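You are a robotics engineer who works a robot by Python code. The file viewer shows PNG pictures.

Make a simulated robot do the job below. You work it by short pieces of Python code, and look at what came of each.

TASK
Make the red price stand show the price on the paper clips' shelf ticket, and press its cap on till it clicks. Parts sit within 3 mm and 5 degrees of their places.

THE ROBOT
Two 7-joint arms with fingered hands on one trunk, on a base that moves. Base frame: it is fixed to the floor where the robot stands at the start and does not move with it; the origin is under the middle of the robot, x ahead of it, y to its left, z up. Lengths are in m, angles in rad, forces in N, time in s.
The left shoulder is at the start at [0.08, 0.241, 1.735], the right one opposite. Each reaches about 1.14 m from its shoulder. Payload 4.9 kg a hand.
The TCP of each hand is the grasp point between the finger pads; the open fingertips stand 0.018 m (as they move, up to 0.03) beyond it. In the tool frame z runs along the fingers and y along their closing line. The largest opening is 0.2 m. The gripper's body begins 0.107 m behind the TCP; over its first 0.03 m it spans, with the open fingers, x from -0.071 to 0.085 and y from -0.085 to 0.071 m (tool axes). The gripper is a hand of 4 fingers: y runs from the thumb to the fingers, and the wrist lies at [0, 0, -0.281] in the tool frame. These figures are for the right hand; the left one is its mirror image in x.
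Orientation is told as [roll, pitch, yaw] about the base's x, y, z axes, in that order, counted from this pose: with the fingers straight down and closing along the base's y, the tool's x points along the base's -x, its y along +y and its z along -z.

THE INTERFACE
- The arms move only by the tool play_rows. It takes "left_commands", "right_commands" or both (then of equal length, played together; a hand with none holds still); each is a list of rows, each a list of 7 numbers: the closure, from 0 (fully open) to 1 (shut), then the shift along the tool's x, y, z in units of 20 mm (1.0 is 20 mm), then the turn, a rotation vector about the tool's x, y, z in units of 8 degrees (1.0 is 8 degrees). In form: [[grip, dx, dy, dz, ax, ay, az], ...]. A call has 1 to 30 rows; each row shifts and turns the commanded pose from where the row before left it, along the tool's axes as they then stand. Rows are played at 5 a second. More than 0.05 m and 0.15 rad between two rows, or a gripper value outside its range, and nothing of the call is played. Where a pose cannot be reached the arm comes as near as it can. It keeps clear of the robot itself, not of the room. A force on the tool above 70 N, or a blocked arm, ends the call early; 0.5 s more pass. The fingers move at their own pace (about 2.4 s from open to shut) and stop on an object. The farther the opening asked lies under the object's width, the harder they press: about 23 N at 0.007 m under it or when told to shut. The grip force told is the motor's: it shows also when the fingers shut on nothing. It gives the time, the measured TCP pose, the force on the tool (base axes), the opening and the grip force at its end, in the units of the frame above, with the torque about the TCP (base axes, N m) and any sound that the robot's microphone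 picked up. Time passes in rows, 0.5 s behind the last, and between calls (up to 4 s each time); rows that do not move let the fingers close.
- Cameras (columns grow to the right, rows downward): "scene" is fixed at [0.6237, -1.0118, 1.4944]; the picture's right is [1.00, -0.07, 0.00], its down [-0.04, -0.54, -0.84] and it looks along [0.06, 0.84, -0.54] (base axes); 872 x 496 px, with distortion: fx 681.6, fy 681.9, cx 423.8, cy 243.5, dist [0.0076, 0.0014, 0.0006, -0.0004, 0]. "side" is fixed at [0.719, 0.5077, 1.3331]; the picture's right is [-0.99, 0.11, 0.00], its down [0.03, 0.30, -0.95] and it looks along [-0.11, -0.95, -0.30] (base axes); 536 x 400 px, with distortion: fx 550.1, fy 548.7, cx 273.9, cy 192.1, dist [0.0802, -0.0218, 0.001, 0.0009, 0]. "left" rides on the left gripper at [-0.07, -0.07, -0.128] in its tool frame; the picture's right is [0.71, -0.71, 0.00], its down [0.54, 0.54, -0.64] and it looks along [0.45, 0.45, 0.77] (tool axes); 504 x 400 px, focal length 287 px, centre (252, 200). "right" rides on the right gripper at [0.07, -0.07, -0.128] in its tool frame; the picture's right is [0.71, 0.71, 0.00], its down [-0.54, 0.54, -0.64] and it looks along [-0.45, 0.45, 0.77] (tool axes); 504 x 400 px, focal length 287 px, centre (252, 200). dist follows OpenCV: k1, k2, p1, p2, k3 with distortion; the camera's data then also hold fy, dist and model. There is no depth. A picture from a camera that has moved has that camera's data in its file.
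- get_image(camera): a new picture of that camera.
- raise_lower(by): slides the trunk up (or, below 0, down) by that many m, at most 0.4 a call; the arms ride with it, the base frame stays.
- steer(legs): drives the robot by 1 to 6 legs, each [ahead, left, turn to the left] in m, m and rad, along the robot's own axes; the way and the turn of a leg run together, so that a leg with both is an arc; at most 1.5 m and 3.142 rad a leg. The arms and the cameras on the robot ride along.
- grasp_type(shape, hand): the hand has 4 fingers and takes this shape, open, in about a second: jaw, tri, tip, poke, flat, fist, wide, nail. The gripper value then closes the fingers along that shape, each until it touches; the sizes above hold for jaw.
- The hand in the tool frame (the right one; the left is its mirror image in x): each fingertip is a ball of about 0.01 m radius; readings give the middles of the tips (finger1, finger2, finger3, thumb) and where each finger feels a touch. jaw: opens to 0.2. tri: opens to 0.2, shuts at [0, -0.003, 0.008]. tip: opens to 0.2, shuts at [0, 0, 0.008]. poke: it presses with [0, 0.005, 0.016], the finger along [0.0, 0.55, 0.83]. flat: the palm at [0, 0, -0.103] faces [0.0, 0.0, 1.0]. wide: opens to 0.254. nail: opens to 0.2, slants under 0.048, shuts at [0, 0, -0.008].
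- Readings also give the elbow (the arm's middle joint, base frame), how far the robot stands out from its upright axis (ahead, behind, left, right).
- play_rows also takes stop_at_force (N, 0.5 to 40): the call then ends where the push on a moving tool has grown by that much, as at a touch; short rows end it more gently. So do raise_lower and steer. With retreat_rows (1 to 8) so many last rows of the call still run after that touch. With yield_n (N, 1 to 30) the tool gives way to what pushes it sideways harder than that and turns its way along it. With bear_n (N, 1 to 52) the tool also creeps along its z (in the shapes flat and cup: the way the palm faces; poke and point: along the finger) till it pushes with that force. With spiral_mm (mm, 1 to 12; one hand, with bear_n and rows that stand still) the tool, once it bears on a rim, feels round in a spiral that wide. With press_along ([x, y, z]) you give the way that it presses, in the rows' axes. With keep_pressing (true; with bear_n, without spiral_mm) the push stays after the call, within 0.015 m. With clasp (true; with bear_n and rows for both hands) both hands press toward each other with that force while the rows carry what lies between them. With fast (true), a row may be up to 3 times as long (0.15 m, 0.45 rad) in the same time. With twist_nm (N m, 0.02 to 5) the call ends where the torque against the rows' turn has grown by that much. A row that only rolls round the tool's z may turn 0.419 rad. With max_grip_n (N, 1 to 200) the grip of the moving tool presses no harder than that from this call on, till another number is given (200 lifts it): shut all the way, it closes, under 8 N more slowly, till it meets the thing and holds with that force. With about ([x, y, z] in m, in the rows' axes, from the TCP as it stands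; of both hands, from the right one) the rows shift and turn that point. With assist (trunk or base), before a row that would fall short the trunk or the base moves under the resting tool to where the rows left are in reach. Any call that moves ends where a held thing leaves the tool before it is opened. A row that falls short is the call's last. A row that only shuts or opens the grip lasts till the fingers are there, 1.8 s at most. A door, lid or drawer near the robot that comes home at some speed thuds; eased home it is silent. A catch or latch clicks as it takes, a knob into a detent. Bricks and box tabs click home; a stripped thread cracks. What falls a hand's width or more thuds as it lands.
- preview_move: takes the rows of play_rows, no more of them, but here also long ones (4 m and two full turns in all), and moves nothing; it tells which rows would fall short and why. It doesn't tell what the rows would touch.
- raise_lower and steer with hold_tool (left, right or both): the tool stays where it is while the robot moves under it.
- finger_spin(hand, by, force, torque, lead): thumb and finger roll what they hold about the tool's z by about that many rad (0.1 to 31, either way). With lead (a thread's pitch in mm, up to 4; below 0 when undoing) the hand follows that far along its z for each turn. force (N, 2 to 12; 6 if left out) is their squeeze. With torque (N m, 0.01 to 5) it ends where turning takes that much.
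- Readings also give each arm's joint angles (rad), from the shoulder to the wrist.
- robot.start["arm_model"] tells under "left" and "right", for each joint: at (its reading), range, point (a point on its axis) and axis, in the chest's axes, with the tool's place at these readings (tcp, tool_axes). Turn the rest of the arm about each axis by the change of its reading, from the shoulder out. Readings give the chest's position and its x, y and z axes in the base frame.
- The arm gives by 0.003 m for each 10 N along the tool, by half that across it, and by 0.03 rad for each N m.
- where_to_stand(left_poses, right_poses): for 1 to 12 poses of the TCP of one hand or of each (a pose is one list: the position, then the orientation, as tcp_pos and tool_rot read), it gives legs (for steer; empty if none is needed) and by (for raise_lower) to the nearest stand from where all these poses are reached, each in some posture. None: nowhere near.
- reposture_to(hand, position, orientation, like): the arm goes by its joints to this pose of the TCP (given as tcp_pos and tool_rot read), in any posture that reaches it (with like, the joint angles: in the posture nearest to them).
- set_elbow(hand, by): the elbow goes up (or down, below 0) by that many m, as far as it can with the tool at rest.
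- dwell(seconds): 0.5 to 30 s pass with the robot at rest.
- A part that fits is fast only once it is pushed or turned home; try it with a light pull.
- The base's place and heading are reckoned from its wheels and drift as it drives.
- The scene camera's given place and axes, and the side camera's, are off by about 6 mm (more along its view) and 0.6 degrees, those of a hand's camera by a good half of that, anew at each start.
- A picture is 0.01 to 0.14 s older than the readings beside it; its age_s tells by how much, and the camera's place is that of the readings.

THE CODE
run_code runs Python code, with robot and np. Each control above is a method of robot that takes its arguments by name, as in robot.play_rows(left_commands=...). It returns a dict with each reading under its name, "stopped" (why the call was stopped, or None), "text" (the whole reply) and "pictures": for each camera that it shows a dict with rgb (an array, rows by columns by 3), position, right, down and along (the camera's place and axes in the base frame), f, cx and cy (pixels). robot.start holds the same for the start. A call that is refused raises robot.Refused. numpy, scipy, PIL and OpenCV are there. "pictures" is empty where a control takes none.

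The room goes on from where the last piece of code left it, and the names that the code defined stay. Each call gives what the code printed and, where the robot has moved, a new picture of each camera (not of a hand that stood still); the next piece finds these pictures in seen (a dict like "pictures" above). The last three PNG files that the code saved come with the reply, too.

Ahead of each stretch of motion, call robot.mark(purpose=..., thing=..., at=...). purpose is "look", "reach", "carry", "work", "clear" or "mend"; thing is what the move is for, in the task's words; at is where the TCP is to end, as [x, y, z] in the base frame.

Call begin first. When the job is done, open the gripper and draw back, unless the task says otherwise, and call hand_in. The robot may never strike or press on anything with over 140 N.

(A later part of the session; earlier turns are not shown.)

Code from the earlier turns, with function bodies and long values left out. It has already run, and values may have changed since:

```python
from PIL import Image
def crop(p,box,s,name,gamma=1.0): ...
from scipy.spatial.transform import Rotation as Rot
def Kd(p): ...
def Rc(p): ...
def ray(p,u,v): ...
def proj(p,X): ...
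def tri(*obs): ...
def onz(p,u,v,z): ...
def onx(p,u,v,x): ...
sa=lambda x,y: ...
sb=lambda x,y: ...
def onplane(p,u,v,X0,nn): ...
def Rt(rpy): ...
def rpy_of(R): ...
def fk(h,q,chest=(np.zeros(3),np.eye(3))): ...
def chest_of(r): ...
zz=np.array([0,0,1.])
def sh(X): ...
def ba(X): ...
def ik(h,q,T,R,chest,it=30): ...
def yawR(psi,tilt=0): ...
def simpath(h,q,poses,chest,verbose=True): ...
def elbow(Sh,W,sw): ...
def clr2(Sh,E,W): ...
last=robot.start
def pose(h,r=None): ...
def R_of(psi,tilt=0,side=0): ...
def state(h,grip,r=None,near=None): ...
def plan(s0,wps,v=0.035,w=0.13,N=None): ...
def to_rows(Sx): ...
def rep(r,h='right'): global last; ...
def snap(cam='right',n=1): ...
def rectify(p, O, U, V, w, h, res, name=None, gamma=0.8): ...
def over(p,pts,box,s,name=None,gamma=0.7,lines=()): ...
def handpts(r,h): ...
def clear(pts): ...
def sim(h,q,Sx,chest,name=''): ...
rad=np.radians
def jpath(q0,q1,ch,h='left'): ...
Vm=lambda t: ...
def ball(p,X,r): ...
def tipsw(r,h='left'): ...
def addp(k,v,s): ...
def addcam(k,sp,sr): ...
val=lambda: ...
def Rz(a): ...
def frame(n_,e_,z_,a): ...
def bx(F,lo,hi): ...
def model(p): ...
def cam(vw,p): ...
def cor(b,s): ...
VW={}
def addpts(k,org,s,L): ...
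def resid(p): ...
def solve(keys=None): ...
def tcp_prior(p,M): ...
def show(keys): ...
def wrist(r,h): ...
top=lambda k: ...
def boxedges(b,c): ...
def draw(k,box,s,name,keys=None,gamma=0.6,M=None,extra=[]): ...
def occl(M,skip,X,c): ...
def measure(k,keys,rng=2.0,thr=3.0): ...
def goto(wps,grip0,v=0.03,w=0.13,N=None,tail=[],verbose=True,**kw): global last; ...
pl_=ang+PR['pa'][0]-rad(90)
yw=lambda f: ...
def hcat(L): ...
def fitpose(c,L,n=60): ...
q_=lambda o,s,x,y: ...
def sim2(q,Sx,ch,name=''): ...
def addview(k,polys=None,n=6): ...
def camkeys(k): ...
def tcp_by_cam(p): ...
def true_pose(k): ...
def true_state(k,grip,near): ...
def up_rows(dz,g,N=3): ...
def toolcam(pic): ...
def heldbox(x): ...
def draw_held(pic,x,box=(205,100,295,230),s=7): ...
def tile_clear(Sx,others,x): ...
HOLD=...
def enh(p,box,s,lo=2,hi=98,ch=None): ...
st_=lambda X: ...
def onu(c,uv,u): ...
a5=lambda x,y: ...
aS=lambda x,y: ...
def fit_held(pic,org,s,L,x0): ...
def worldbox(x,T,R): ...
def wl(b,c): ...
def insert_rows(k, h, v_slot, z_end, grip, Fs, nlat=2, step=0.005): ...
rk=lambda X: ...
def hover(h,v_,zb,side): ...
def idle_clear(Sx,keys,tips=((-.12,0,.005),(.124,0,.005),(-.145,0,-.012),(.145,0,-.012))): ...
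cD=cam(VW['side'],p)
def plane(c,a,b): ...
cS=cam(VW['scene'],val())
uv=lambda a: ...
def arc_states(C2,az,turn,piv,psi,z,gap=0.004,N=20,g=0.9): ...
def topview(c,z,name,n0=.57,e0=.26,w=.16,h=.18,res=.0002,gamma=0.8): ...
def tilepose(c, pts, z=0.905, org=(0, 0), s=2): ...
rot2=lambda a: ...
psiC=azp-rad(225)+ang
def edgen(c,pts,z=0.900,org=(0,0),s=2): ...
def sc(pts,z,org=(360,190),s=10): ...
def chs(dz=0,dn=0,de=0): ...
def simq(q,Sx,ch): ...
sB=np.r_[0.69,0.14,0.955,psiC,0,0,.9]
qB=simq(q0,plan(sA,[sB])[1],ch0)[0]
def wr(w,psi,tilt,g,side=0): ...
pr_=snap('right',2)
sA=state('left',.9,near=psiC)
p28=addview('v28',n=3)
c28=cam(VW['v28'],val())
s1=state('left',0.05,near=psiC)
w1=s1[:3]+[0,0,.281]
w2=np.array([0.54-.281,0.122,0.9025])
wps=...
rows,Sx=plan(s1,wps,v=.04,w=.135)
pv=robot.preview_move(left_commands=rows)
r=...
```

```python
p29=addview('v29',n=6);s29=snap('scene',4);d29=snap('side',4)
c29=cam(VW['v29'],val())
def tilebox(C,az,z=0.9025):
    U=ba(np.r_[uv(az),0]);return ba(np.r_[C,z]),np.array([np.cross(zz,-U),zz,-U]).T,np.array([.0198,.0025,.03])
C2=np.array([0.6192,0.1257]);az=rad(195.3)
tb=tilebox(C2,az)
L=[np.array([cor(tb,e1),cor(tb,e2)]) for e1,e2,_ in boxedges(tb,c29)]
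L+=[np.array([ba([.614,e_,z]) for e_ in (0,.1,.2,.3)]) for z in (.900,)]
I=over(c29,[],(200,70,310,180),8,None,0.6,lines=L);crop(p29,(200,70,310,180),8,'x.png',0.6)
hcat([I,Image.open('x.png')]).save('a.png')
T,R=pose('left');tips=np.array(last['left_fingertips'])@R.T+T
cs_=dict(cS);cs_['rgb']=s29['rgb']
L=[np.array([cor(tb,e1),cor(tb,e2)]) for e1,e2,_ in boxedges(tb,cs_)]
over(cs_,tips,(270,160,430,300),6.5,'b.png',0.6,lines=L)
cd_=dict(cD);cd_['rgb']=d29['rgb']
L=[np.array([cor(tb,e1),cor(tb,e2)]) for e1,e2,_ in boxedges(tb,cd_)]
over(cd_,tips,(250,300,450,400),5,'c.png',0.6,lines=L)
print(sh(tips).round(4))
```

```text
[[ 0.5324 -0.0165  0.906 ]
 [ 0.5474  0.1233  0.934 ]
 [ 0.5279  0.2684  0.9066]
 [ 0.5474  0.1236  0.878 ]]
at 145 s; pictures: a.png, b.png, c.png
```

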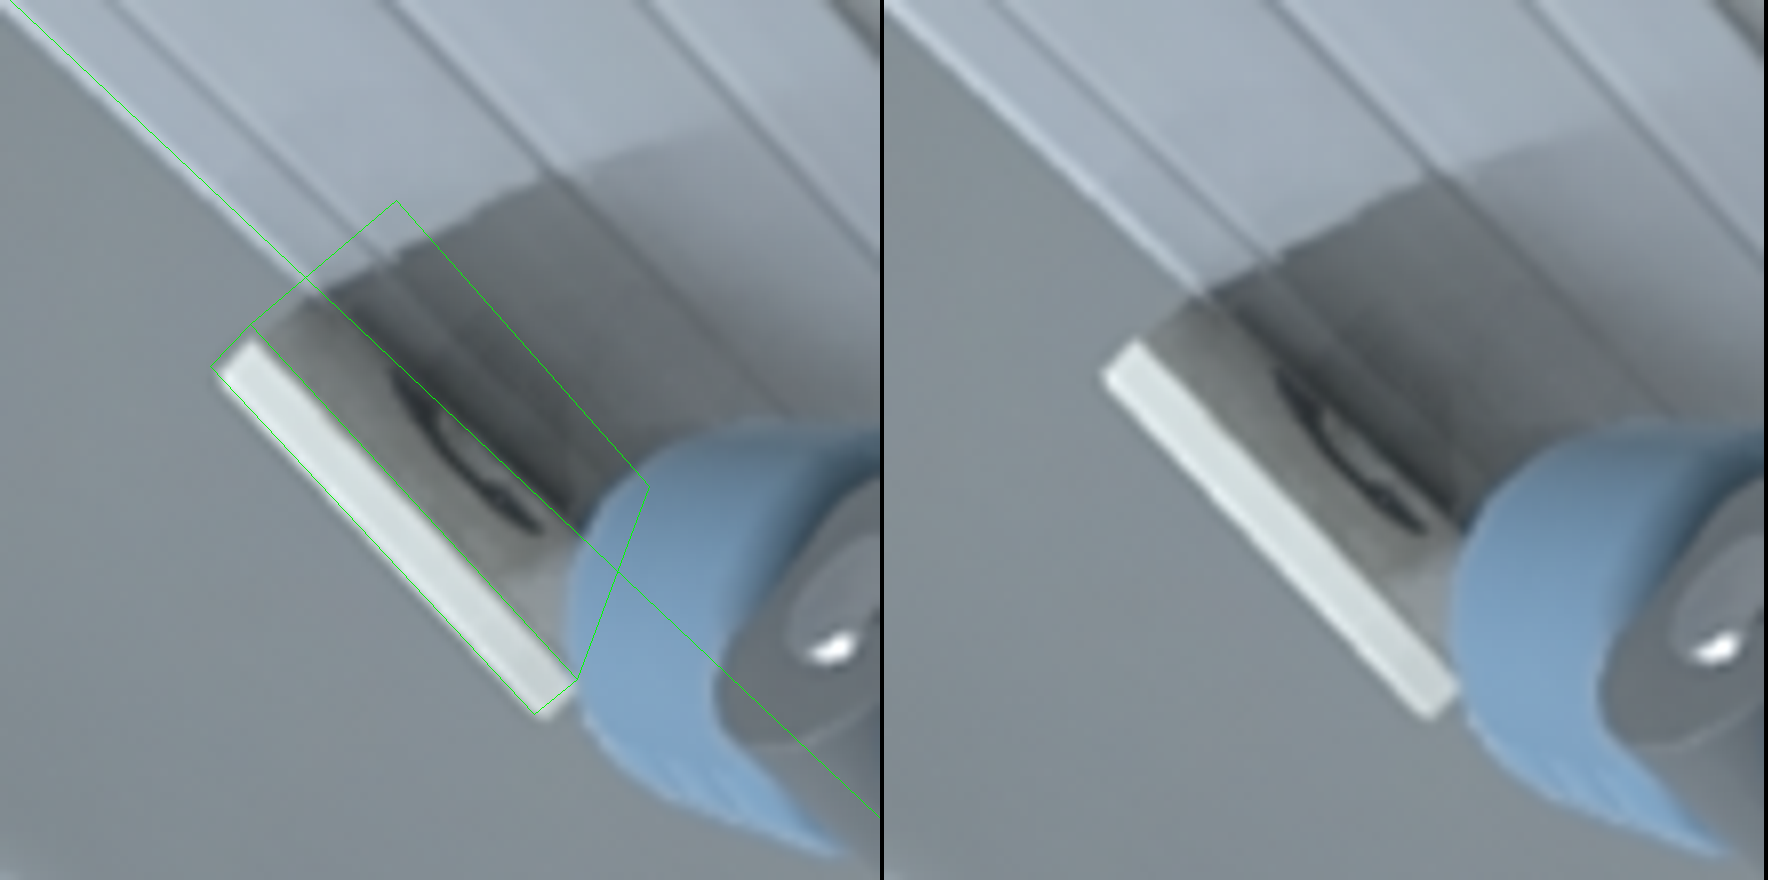

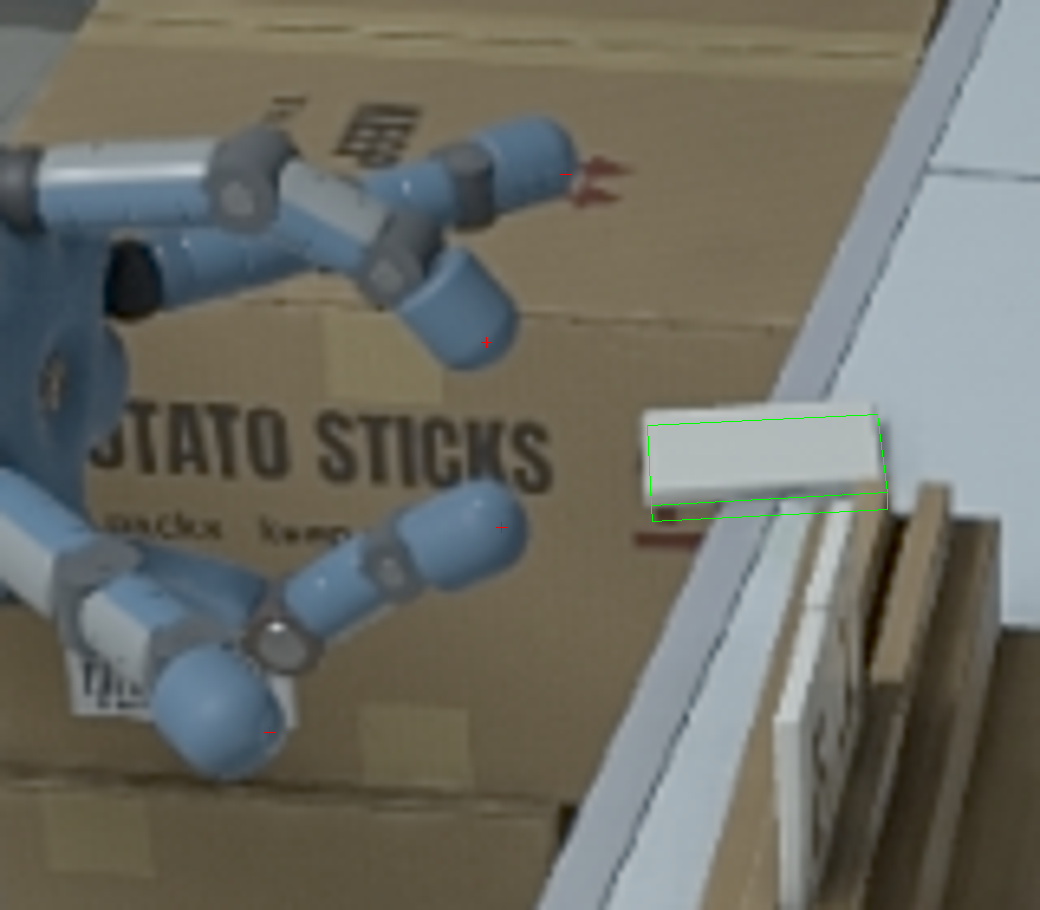

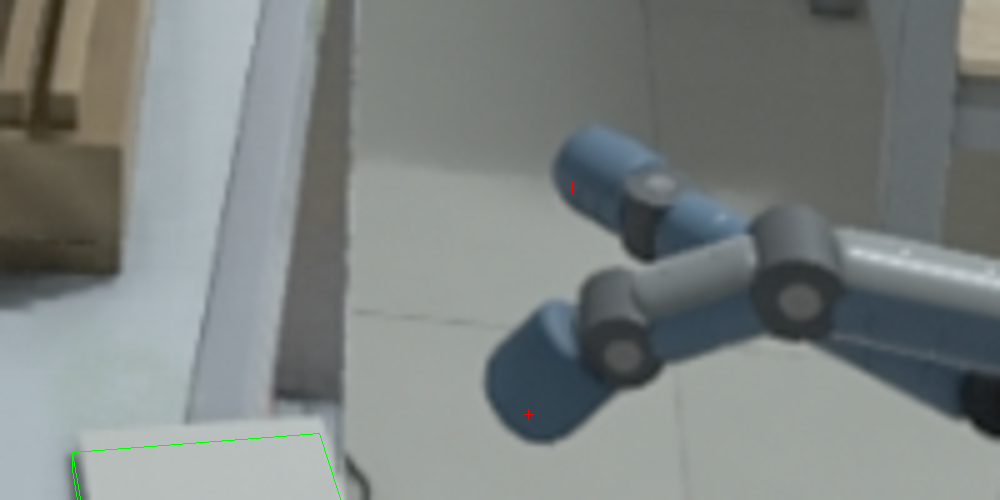

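```python
def goR(T1,R1,g0,g1,N,**kw):
    T,R=pose('left');k=np.arange(N)+.5;vel=np.minimum(1,np.minimum(k,N-k)/1.5);u=np.r_[0,np.cumsum(vel)/vel.sum()]
    rv=Rot.from_matrix(R1@R.T).as_rotvec();L=[(T+(T1-T)*a,Rot.from_rotvec(rv*a).as_matrix()@R,g0+(g1-g0)*a) for a in u]
    return [[float(b_[2])]+list(map(float,a[1].T@(b_[0]-a[0])/.02))+list(map(float,Rot.from_matrix(a[1].T@b_[1]).as_rotvec()/rad(8))) for a,b_ in zip(L[:-1],L[1:])]
Rg=Rz(rad(1.0))@R_of(pl_,np.pi/2,0)
robot.mark(purpose='mend',thing='fallen digit tile 2',at=[float(x) for x in ba([0.592,0.125,0.9035])])
r=robot.play_rows(left_commands=goR(ba([0.584,0.125,0.9035]),Rg,.82,.87,6));rep(r,'left');print(r['left_fingertips'])
p30=addview('v30',n=6);s30=snap('scene',4);d30=snap('side',4)
def chk(k,s,d):
    c=cam(VW[k],val())
    L=[np.array([cor(tb,e1),cor(tb,e2)]) for e1,e2,_ in boxedges(tb,c)]+[np.array([ba([.614,e_,.9]) for e_ in (0.03,.1,.2,.3)])]
    I=over(c,[],(190,90,320,230),6.5,None,0.6,lines=L);crop(c,(190,90,320,230),6.5,'x.png',0.6)
    hcat([I,Image.open('x.png')]).save('a.png')
    T,R=pose('left');tips=np.array(last['left_fingertips'])@R.T+T
    cs_=dict(cS);cs_['rgb']=s['rgb'];L=[np.array([cor(tb,e1),cor(tb,e2)]) for e1,e2,_ in boxedges(tb,cs_)]
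    over(cs_,tips,(310,170,420,290),8,'b.png',0.6,lines=L)
    cd_=dict(cD);cd_['rgb']=d['rgb'];L=[np.array([cor(tb,e1),cor(tb,e2)]) for e1,e2,_ in boxedges(tb,cd_)]
    over(cd_,tips,(250,310,400,400),6,'c.png',0.6,lines=L)
chk('v30',s30,d30)
```

```text
t 146.3 stopped None | nez [0.5852 0.1234 0.9017] yaw/tilt/side [-103.3   90.1    1.7] F [0.2, -0.5, 0.2] M [-0.01, -0.01, -0.05] w 0.0295 gf 7.5
   q [1.388, 1.258, -1.717, 2.337, -0.264, -1.033, 1.438] elb [0.05  0.447 0.868] sh [-0.093  0.048  1.012] clr [0.74  0.846 0.542 0.626]
    left joints allow a turn about the tool's z of : [2.269, -2.967]
[[-0.1376, -0.0006, -0.0058], [0.0, 0.0182, 0.004], [0.1408, -0.0006, -0.0085], [0.0, -0.0193, 0.0063]]
at 146 s; pictures: scene, left, side, a.png, b.png, c.png
```

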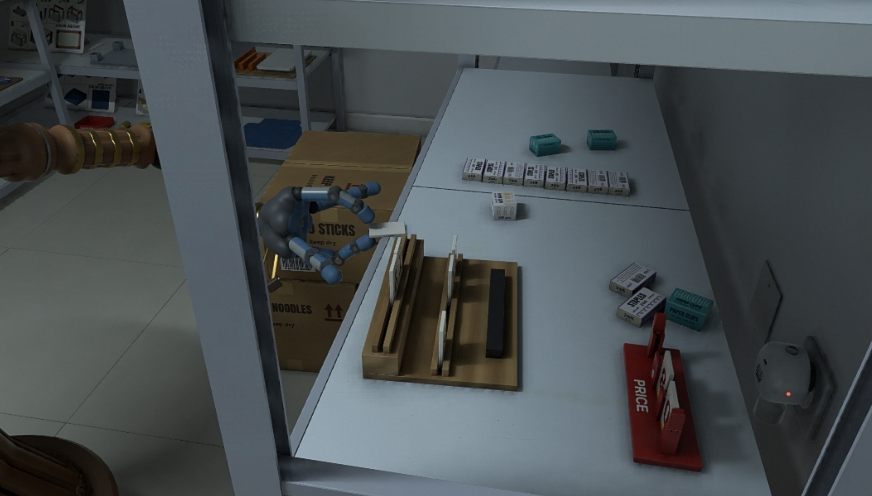

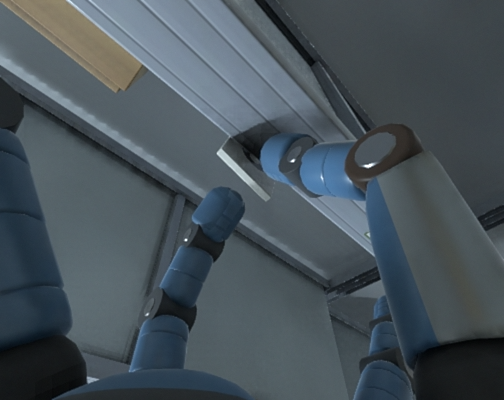

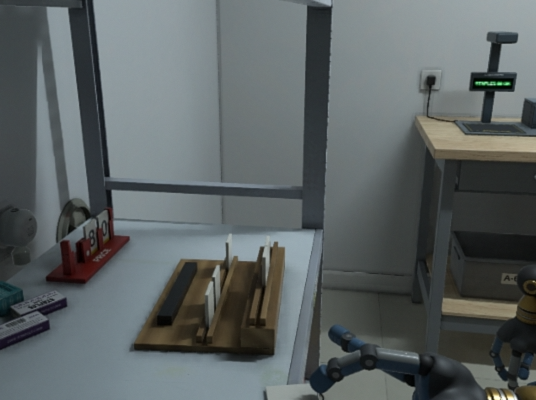

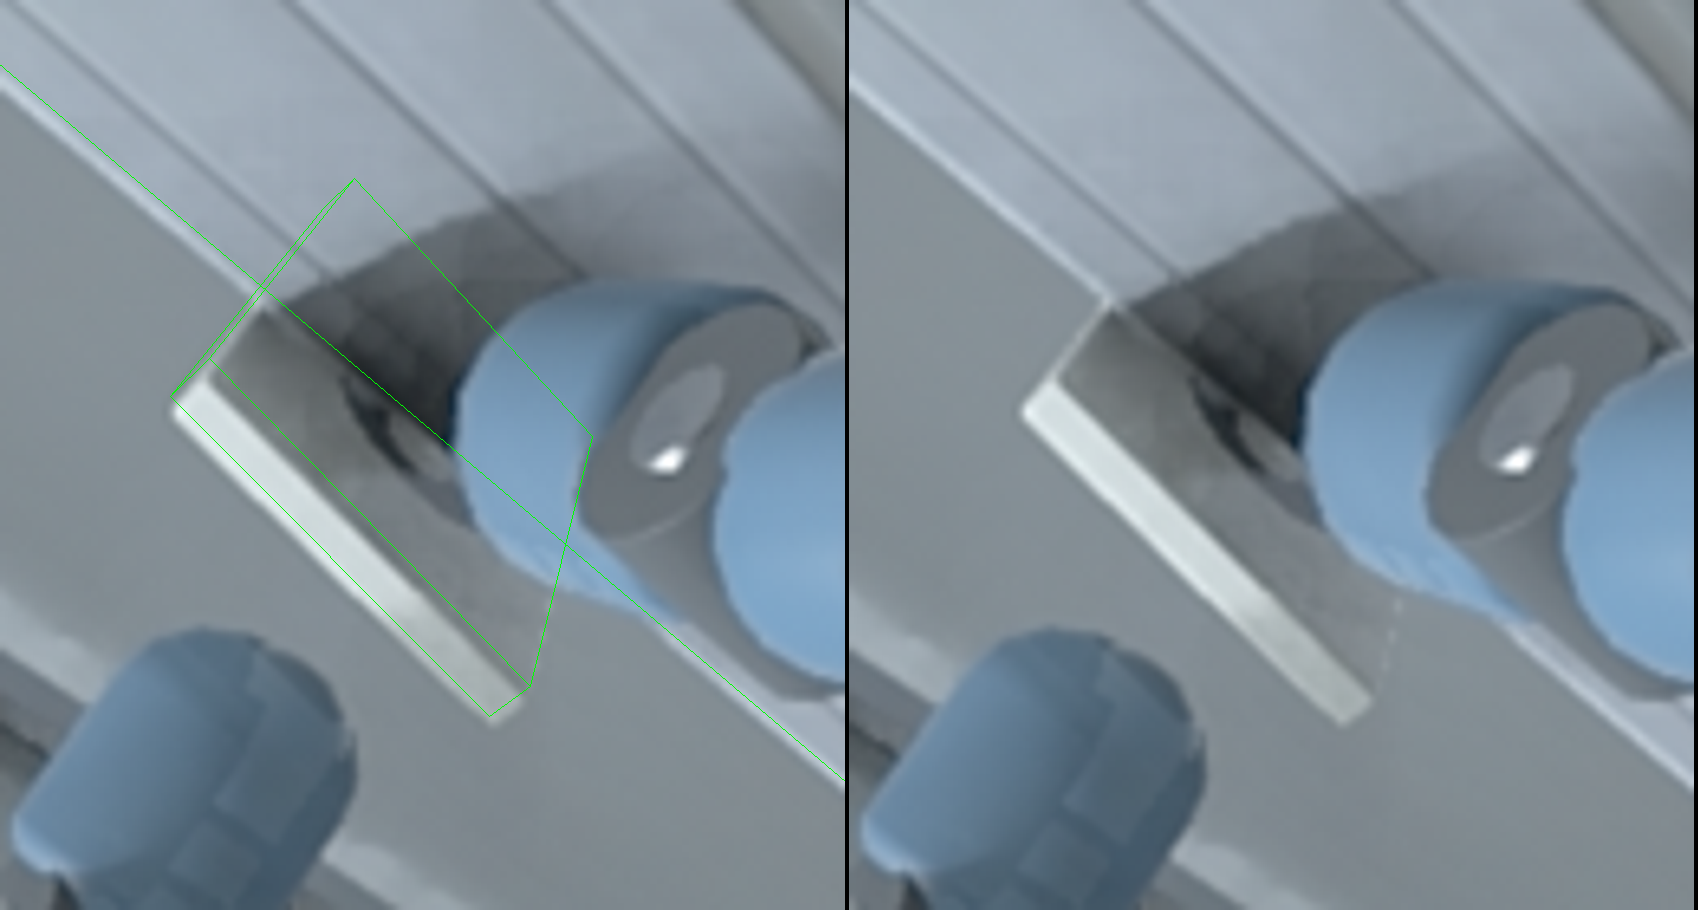

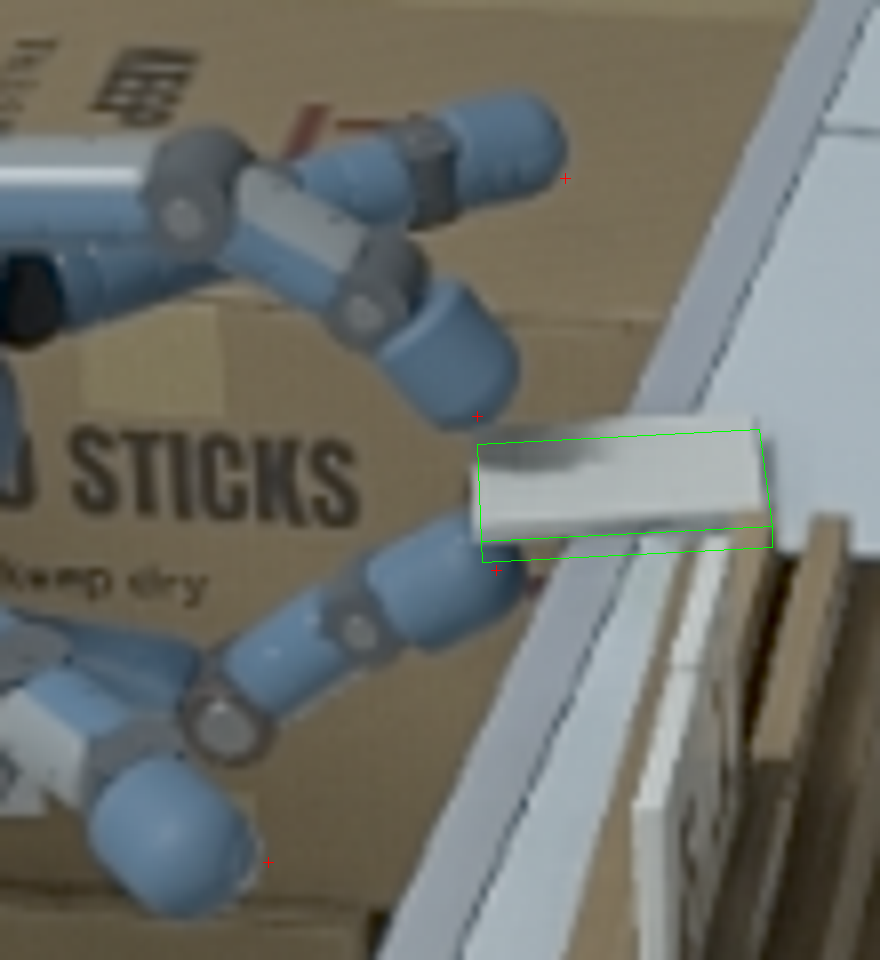

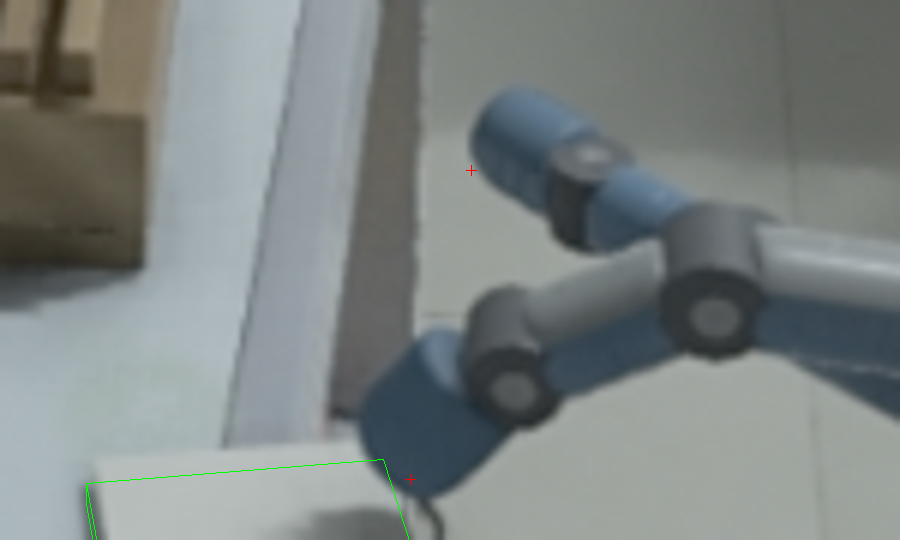

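```python
T,R=pose('left');Rg=Rz(rad(0.8))@R_of(pl_,np.pi/2,0)
rows=goR(ba([0.5885,0.1265,0.9042]),Rg,.87,.87,2)
rows+= [[.87,0,0,0.05,0,0,0]]*9+[[.87,0,0,-0.1,0,0,0]]
r=robot.play_rows(left_commands=rows,stop_at_force=1.0,retreat_rows=1);rep(r,'left');print(r['left_fingertips'])
p31=addview('v31',n=6);s31=snap('scene',4);d31=snap('side',4)
chk('v31',s31,d31)
```

```text
t 149.2 stopped None | nez [0.5949 0.1276 0.9048] yaw/tilt/side [-103.4   90.1    1.5] F [0.4, -0.4, 0.5] M [0.02, -0.01, 0.02] w 0.0273 gf 0.1
   q [1.375, 1.26, -1.7, 2.313, -0.248, -1.016, 1.435] elb [0.056 0.445 0.873] sh [-0.093  0.048  1.012] clr [0.734 0.846 0.534 0.623]
    left joints allow a turn about the tool's z of : [2.269, -2.967]
[[-0.1453, -0.0002, -0.0138], [-0.0004, 0.0224, 0.008], [0.1464, 0.0, -0.0122], [0.0005, -0.0226, 0.0081]]
at 149 s; pictures: scene, left, side, a.png, b.png, c.png
```

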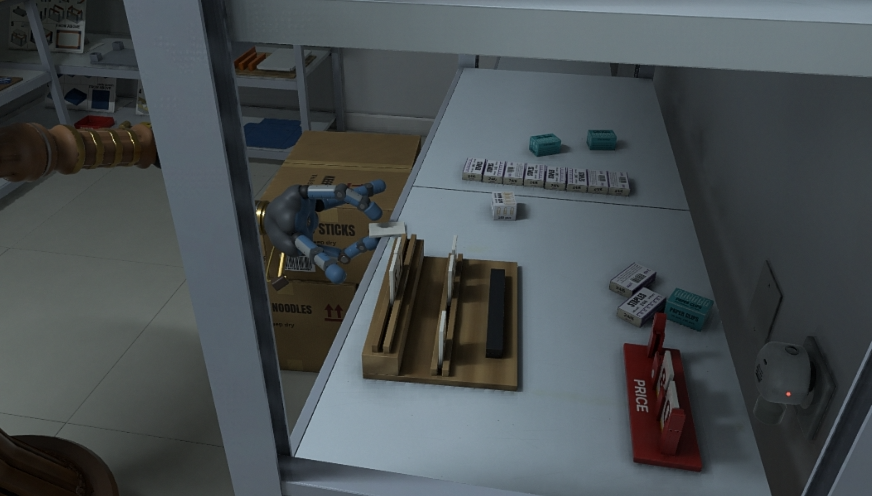

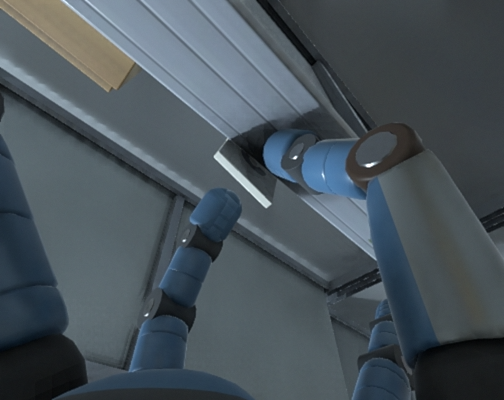

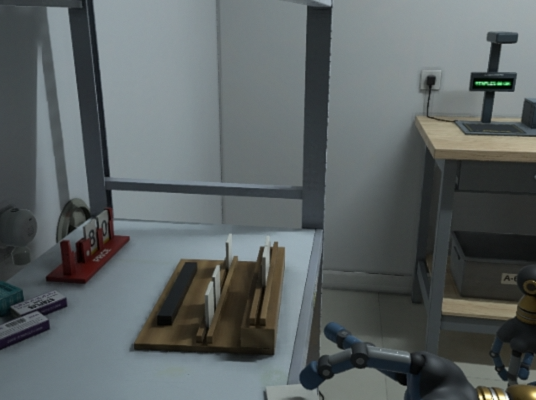

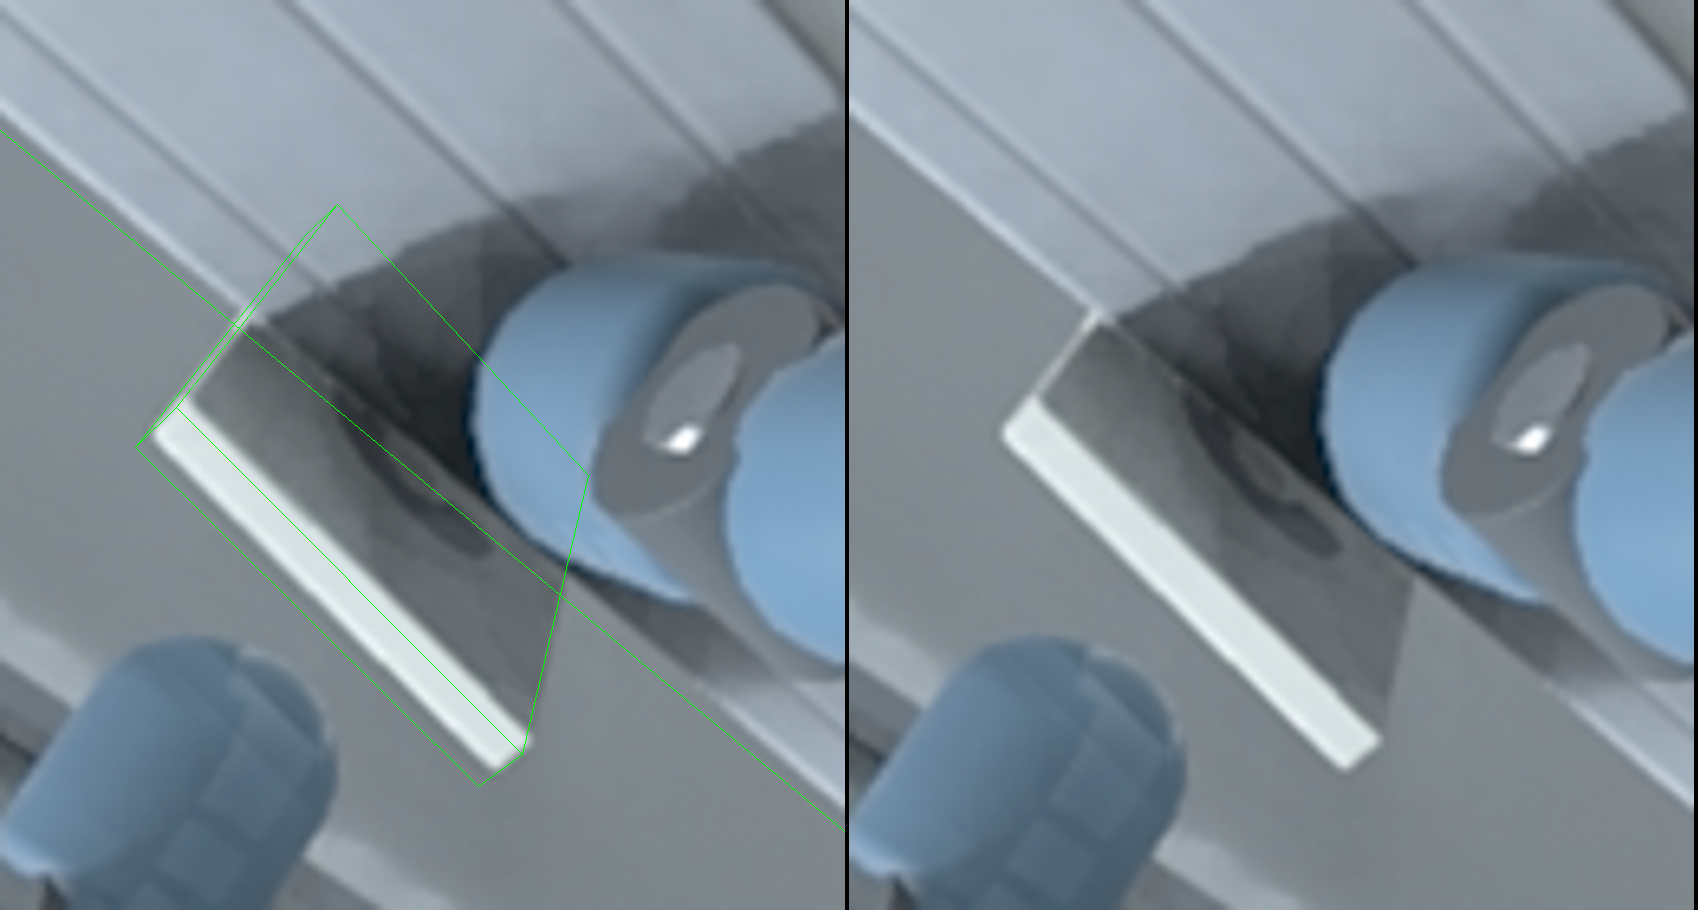

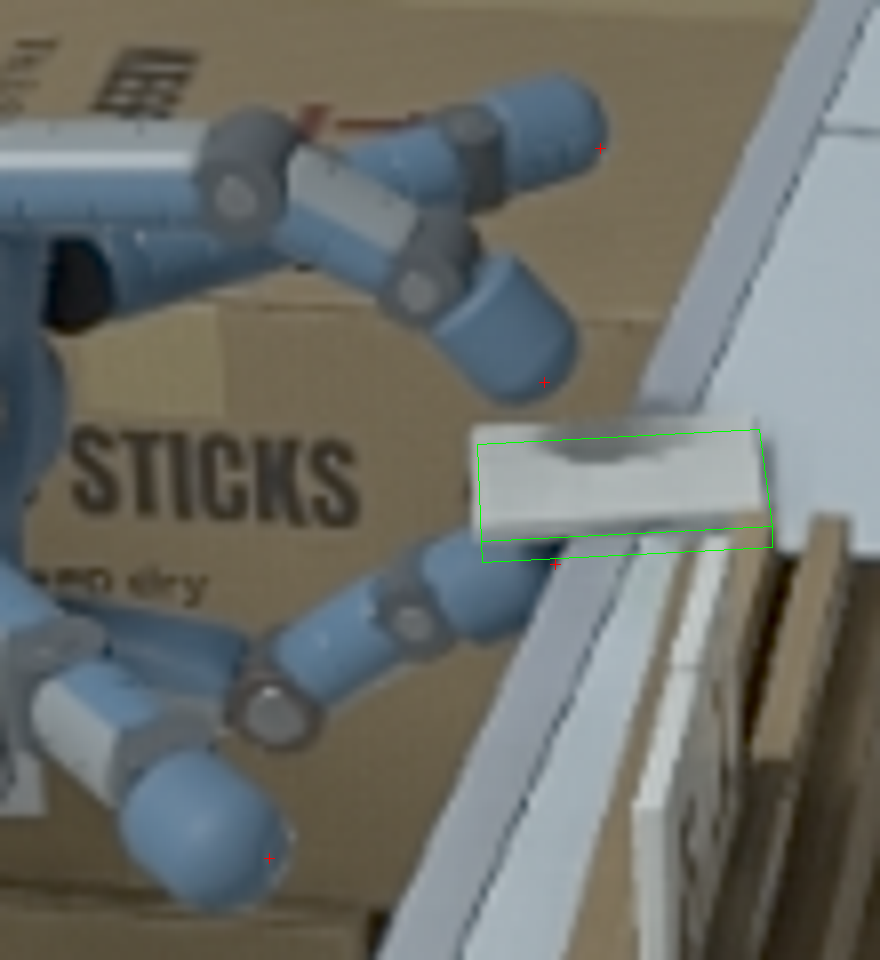

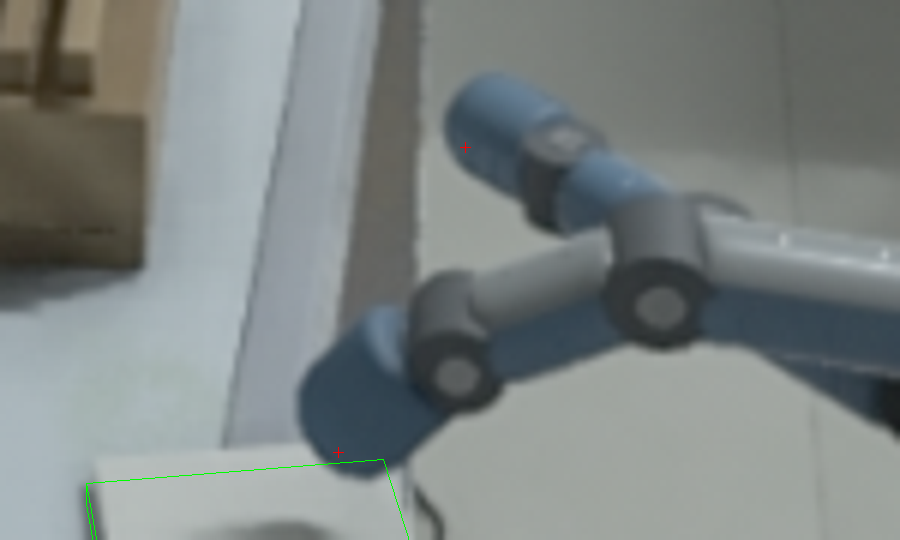

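```python
T,R=pose('left')
rows=[[.87]+list(map(float,R.T@ba([0.0003,0,-0.0013])/.02))+[0,0,0],[.99,0,0,0,0,0,0],[.99,0,0,0,0,0,0],[.99,0,0,0,0,0,0]]
r=robot.play_rows(left_commands=rows,max_grip_n=8);rep(r,'left');print(r['left_fingertips'])
p32=addview('v32',n=6);s32=snap('scene',4);d32=snap('side',4)
chk('v32',s32,d32)
```

```text
t 151.2 stopped None | nez [0.594  0.1265 0.9036] yaw/tilt/side [-103.4   90.1    1.5] F [0.8, -0.2, -0.2] M [-0.02, 0.0, 0.04] w 0.002 gf 7.9
   q [1.375, 1.258, -1.702, 2.311, -0.251, -1.016, 1.433] elb [0.056 0.445 0.869] sh [-0.093  0.048  1.012] clr [0.735 0.846 0.535 0.623]
    left_mean force : [0.22, 0.05, 0.12]
    left_touch : [None, [0.0, 0.003, 0.0088], None, [-0.0001, -0.0027, 0.008]]
    right_mean force : [0.0, 0.1, -0.22]
    left joints allow a turn about the tool's z of : [2.269, -2.967]
[[-0.1315, 0.0006, -0.0014], [-0.0004, 0.0099, 0.0078], [0.133, -0.0006, -0.0025], [-0.0005, -0.0096, 0.0085]]
at 151 s; pictures: scene, left, side, a.png, b.png, c.png
```

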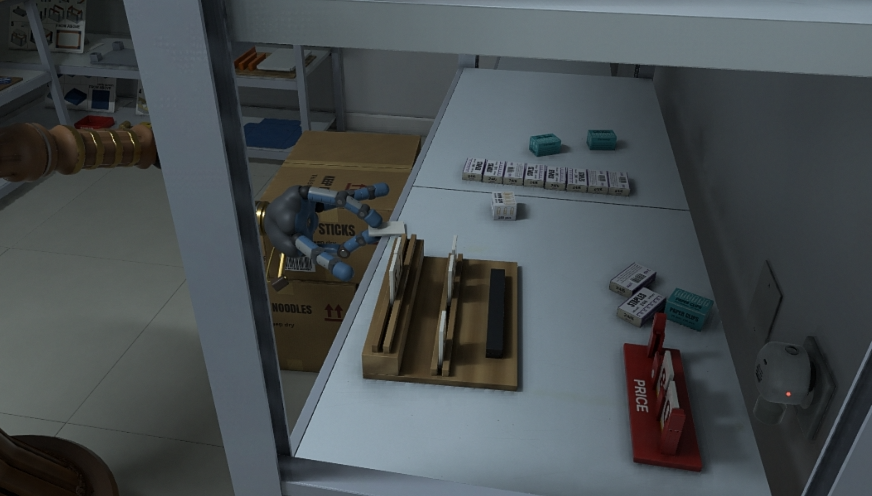

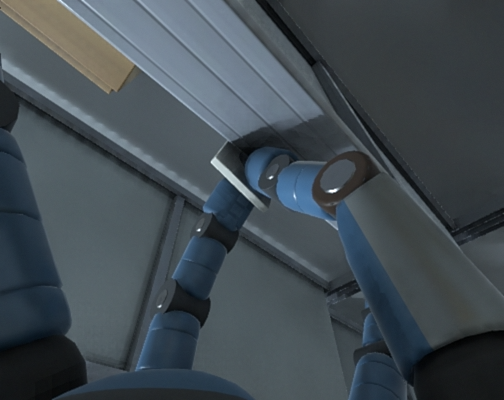

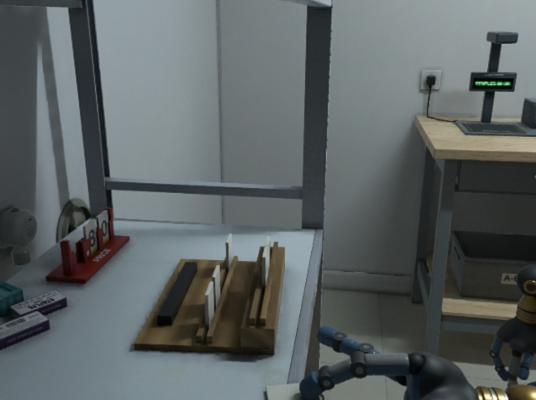

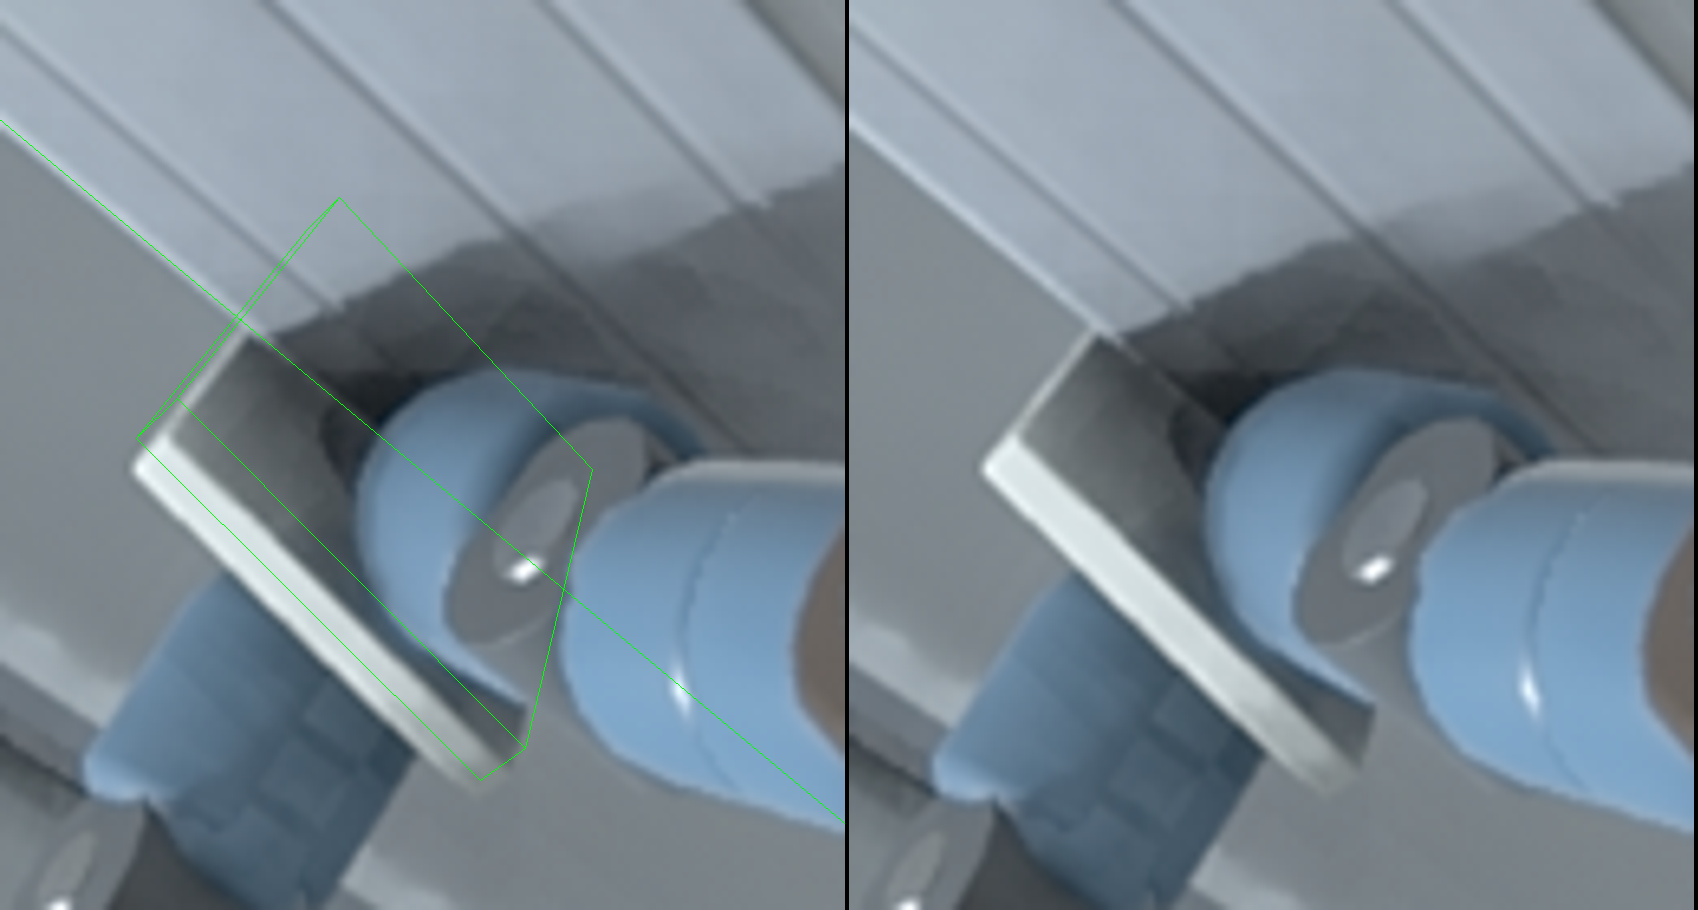

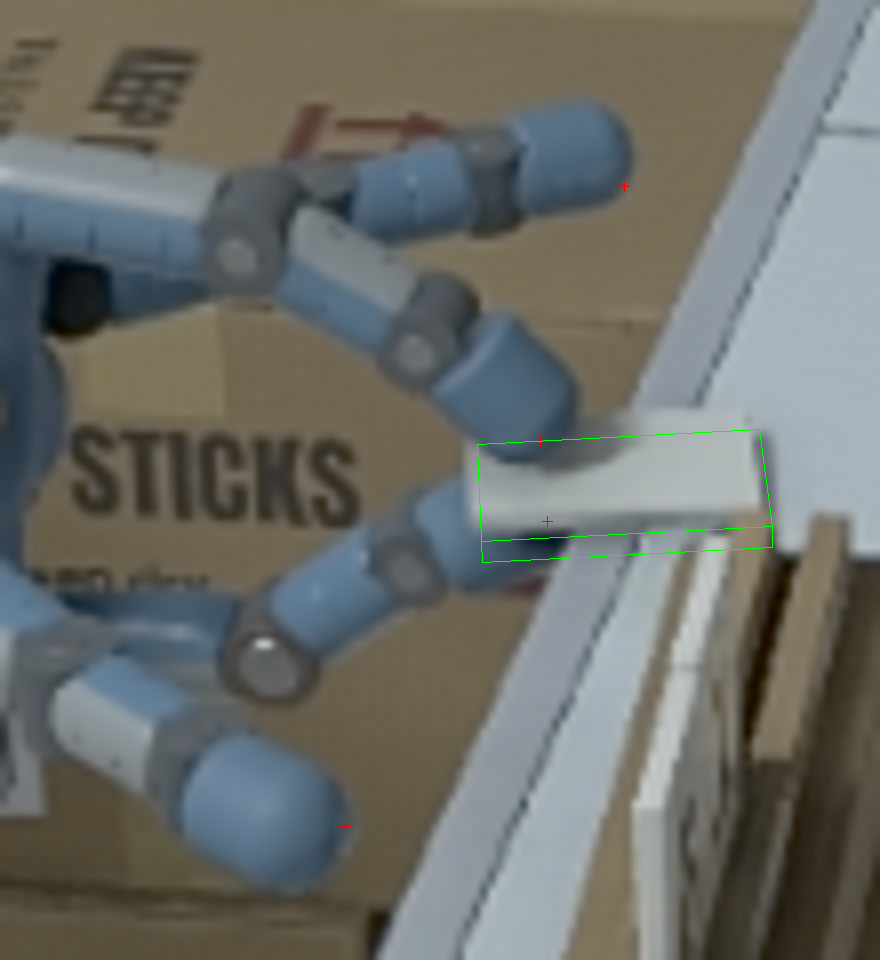

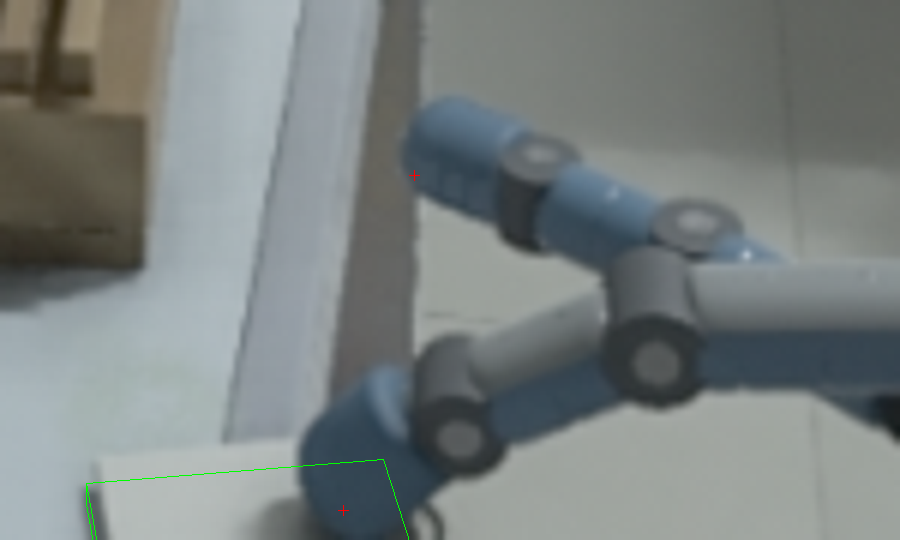

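```python
def state2(grip,near):
    return state('left',grip,near=near)
s0=state('left',.99,near=pl_);print(s0.round(4))
wps=[np.r_[0.594,0.127,0.935,s0[3],rad(89),s0[5],.99],np.r_[0.612,0.137,0.975,pl_,rad(62),0,.99],np.r_[0.645,0.15,1.005,pl_,rad(15),0,.99]]
rows,Sx=plan(s0,wps,v=.012,w=.085);print(len(rows));print(np.round(rows[:3],2))
print(simq(np.array(last['left_joint angles']),Sx,chest_of(last))[:3])
pv=robot.preview_move(left_commands=rows);print(pv['text'])
if 'every row' in pv['text'] and len(rows)<=30:
    robot.mark(purpose='carry',thing='digit tile 2',at=[float(x) for x in ba([1.02,-0.15,1.02])])
    r=robot.play_rows(left_commands=rows);rep(r,'left');print(r['left_fingertips'])
    p33=addview('v33',HOLD,n=6);crop(p33,(170,70,330,240),6,'a.png',0.7)
```

```text
[ 0.594   0.1265  0.9036 -1.804   1.5728  0.0258  0.99  ]
20
[[0.99 0.   0.17 0.   0.   0.   0.  ]
 [0.99 0.   0.49 0.   0.02 0.   0.  ]
 [0.99 0.01 0.59 0.   0.06 0.   0.  ]]
(array([ 0.908 ,  1.9802, -1.4841,  1.3521,  1.8191, -1.5129,  0.539 ]), np.float64(4.7706811950964546e-05), array([0.5045, 0.1839, 0.871 , 0.2393, 1.0432, 0.4943, 1.5694]))
every row is in reach
left fingertips at the last pose, as now bent (base frame): [[0.63, -0.142, 1.005], [0.675, -0.017, 0.999], [0.697, 0.114, 1.008], [0.657, -0.013, 0.994]]
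t 155.7 stopped None | nez [0.6458 0.1504 1.0042] yaw/tilt/side [-104.9   15.1    0.4] F [-0.7, 0.9, -0.5] M [0.0, 0.01, 0.0] w 0.0009 gf 8.3
   q [0.909, 1.911, -1.382, 1.367, 1.723, -1.592, 0.553] elb [0.215 0.335 1.169] sh [-0.092  0.047  1.01 ] clr [0.437 0.823 0.081 0.572]
    left_touch : [None, [-0.0001, 0.0031, 0.0082], None, [0.0, -0.0023, 0.0078]]
    left joints allow a turn about the tool's z of : [3.491, -2.443]
[[-0.1205, 0.0, 0.0048], [-0.0004, 0.0099, 0.0078], [0.1146, 0.0003, 0.006], [-0.0005, -0.0096, 0.0085]]
at 156 s; pictures: scene, left, side, a.png
```

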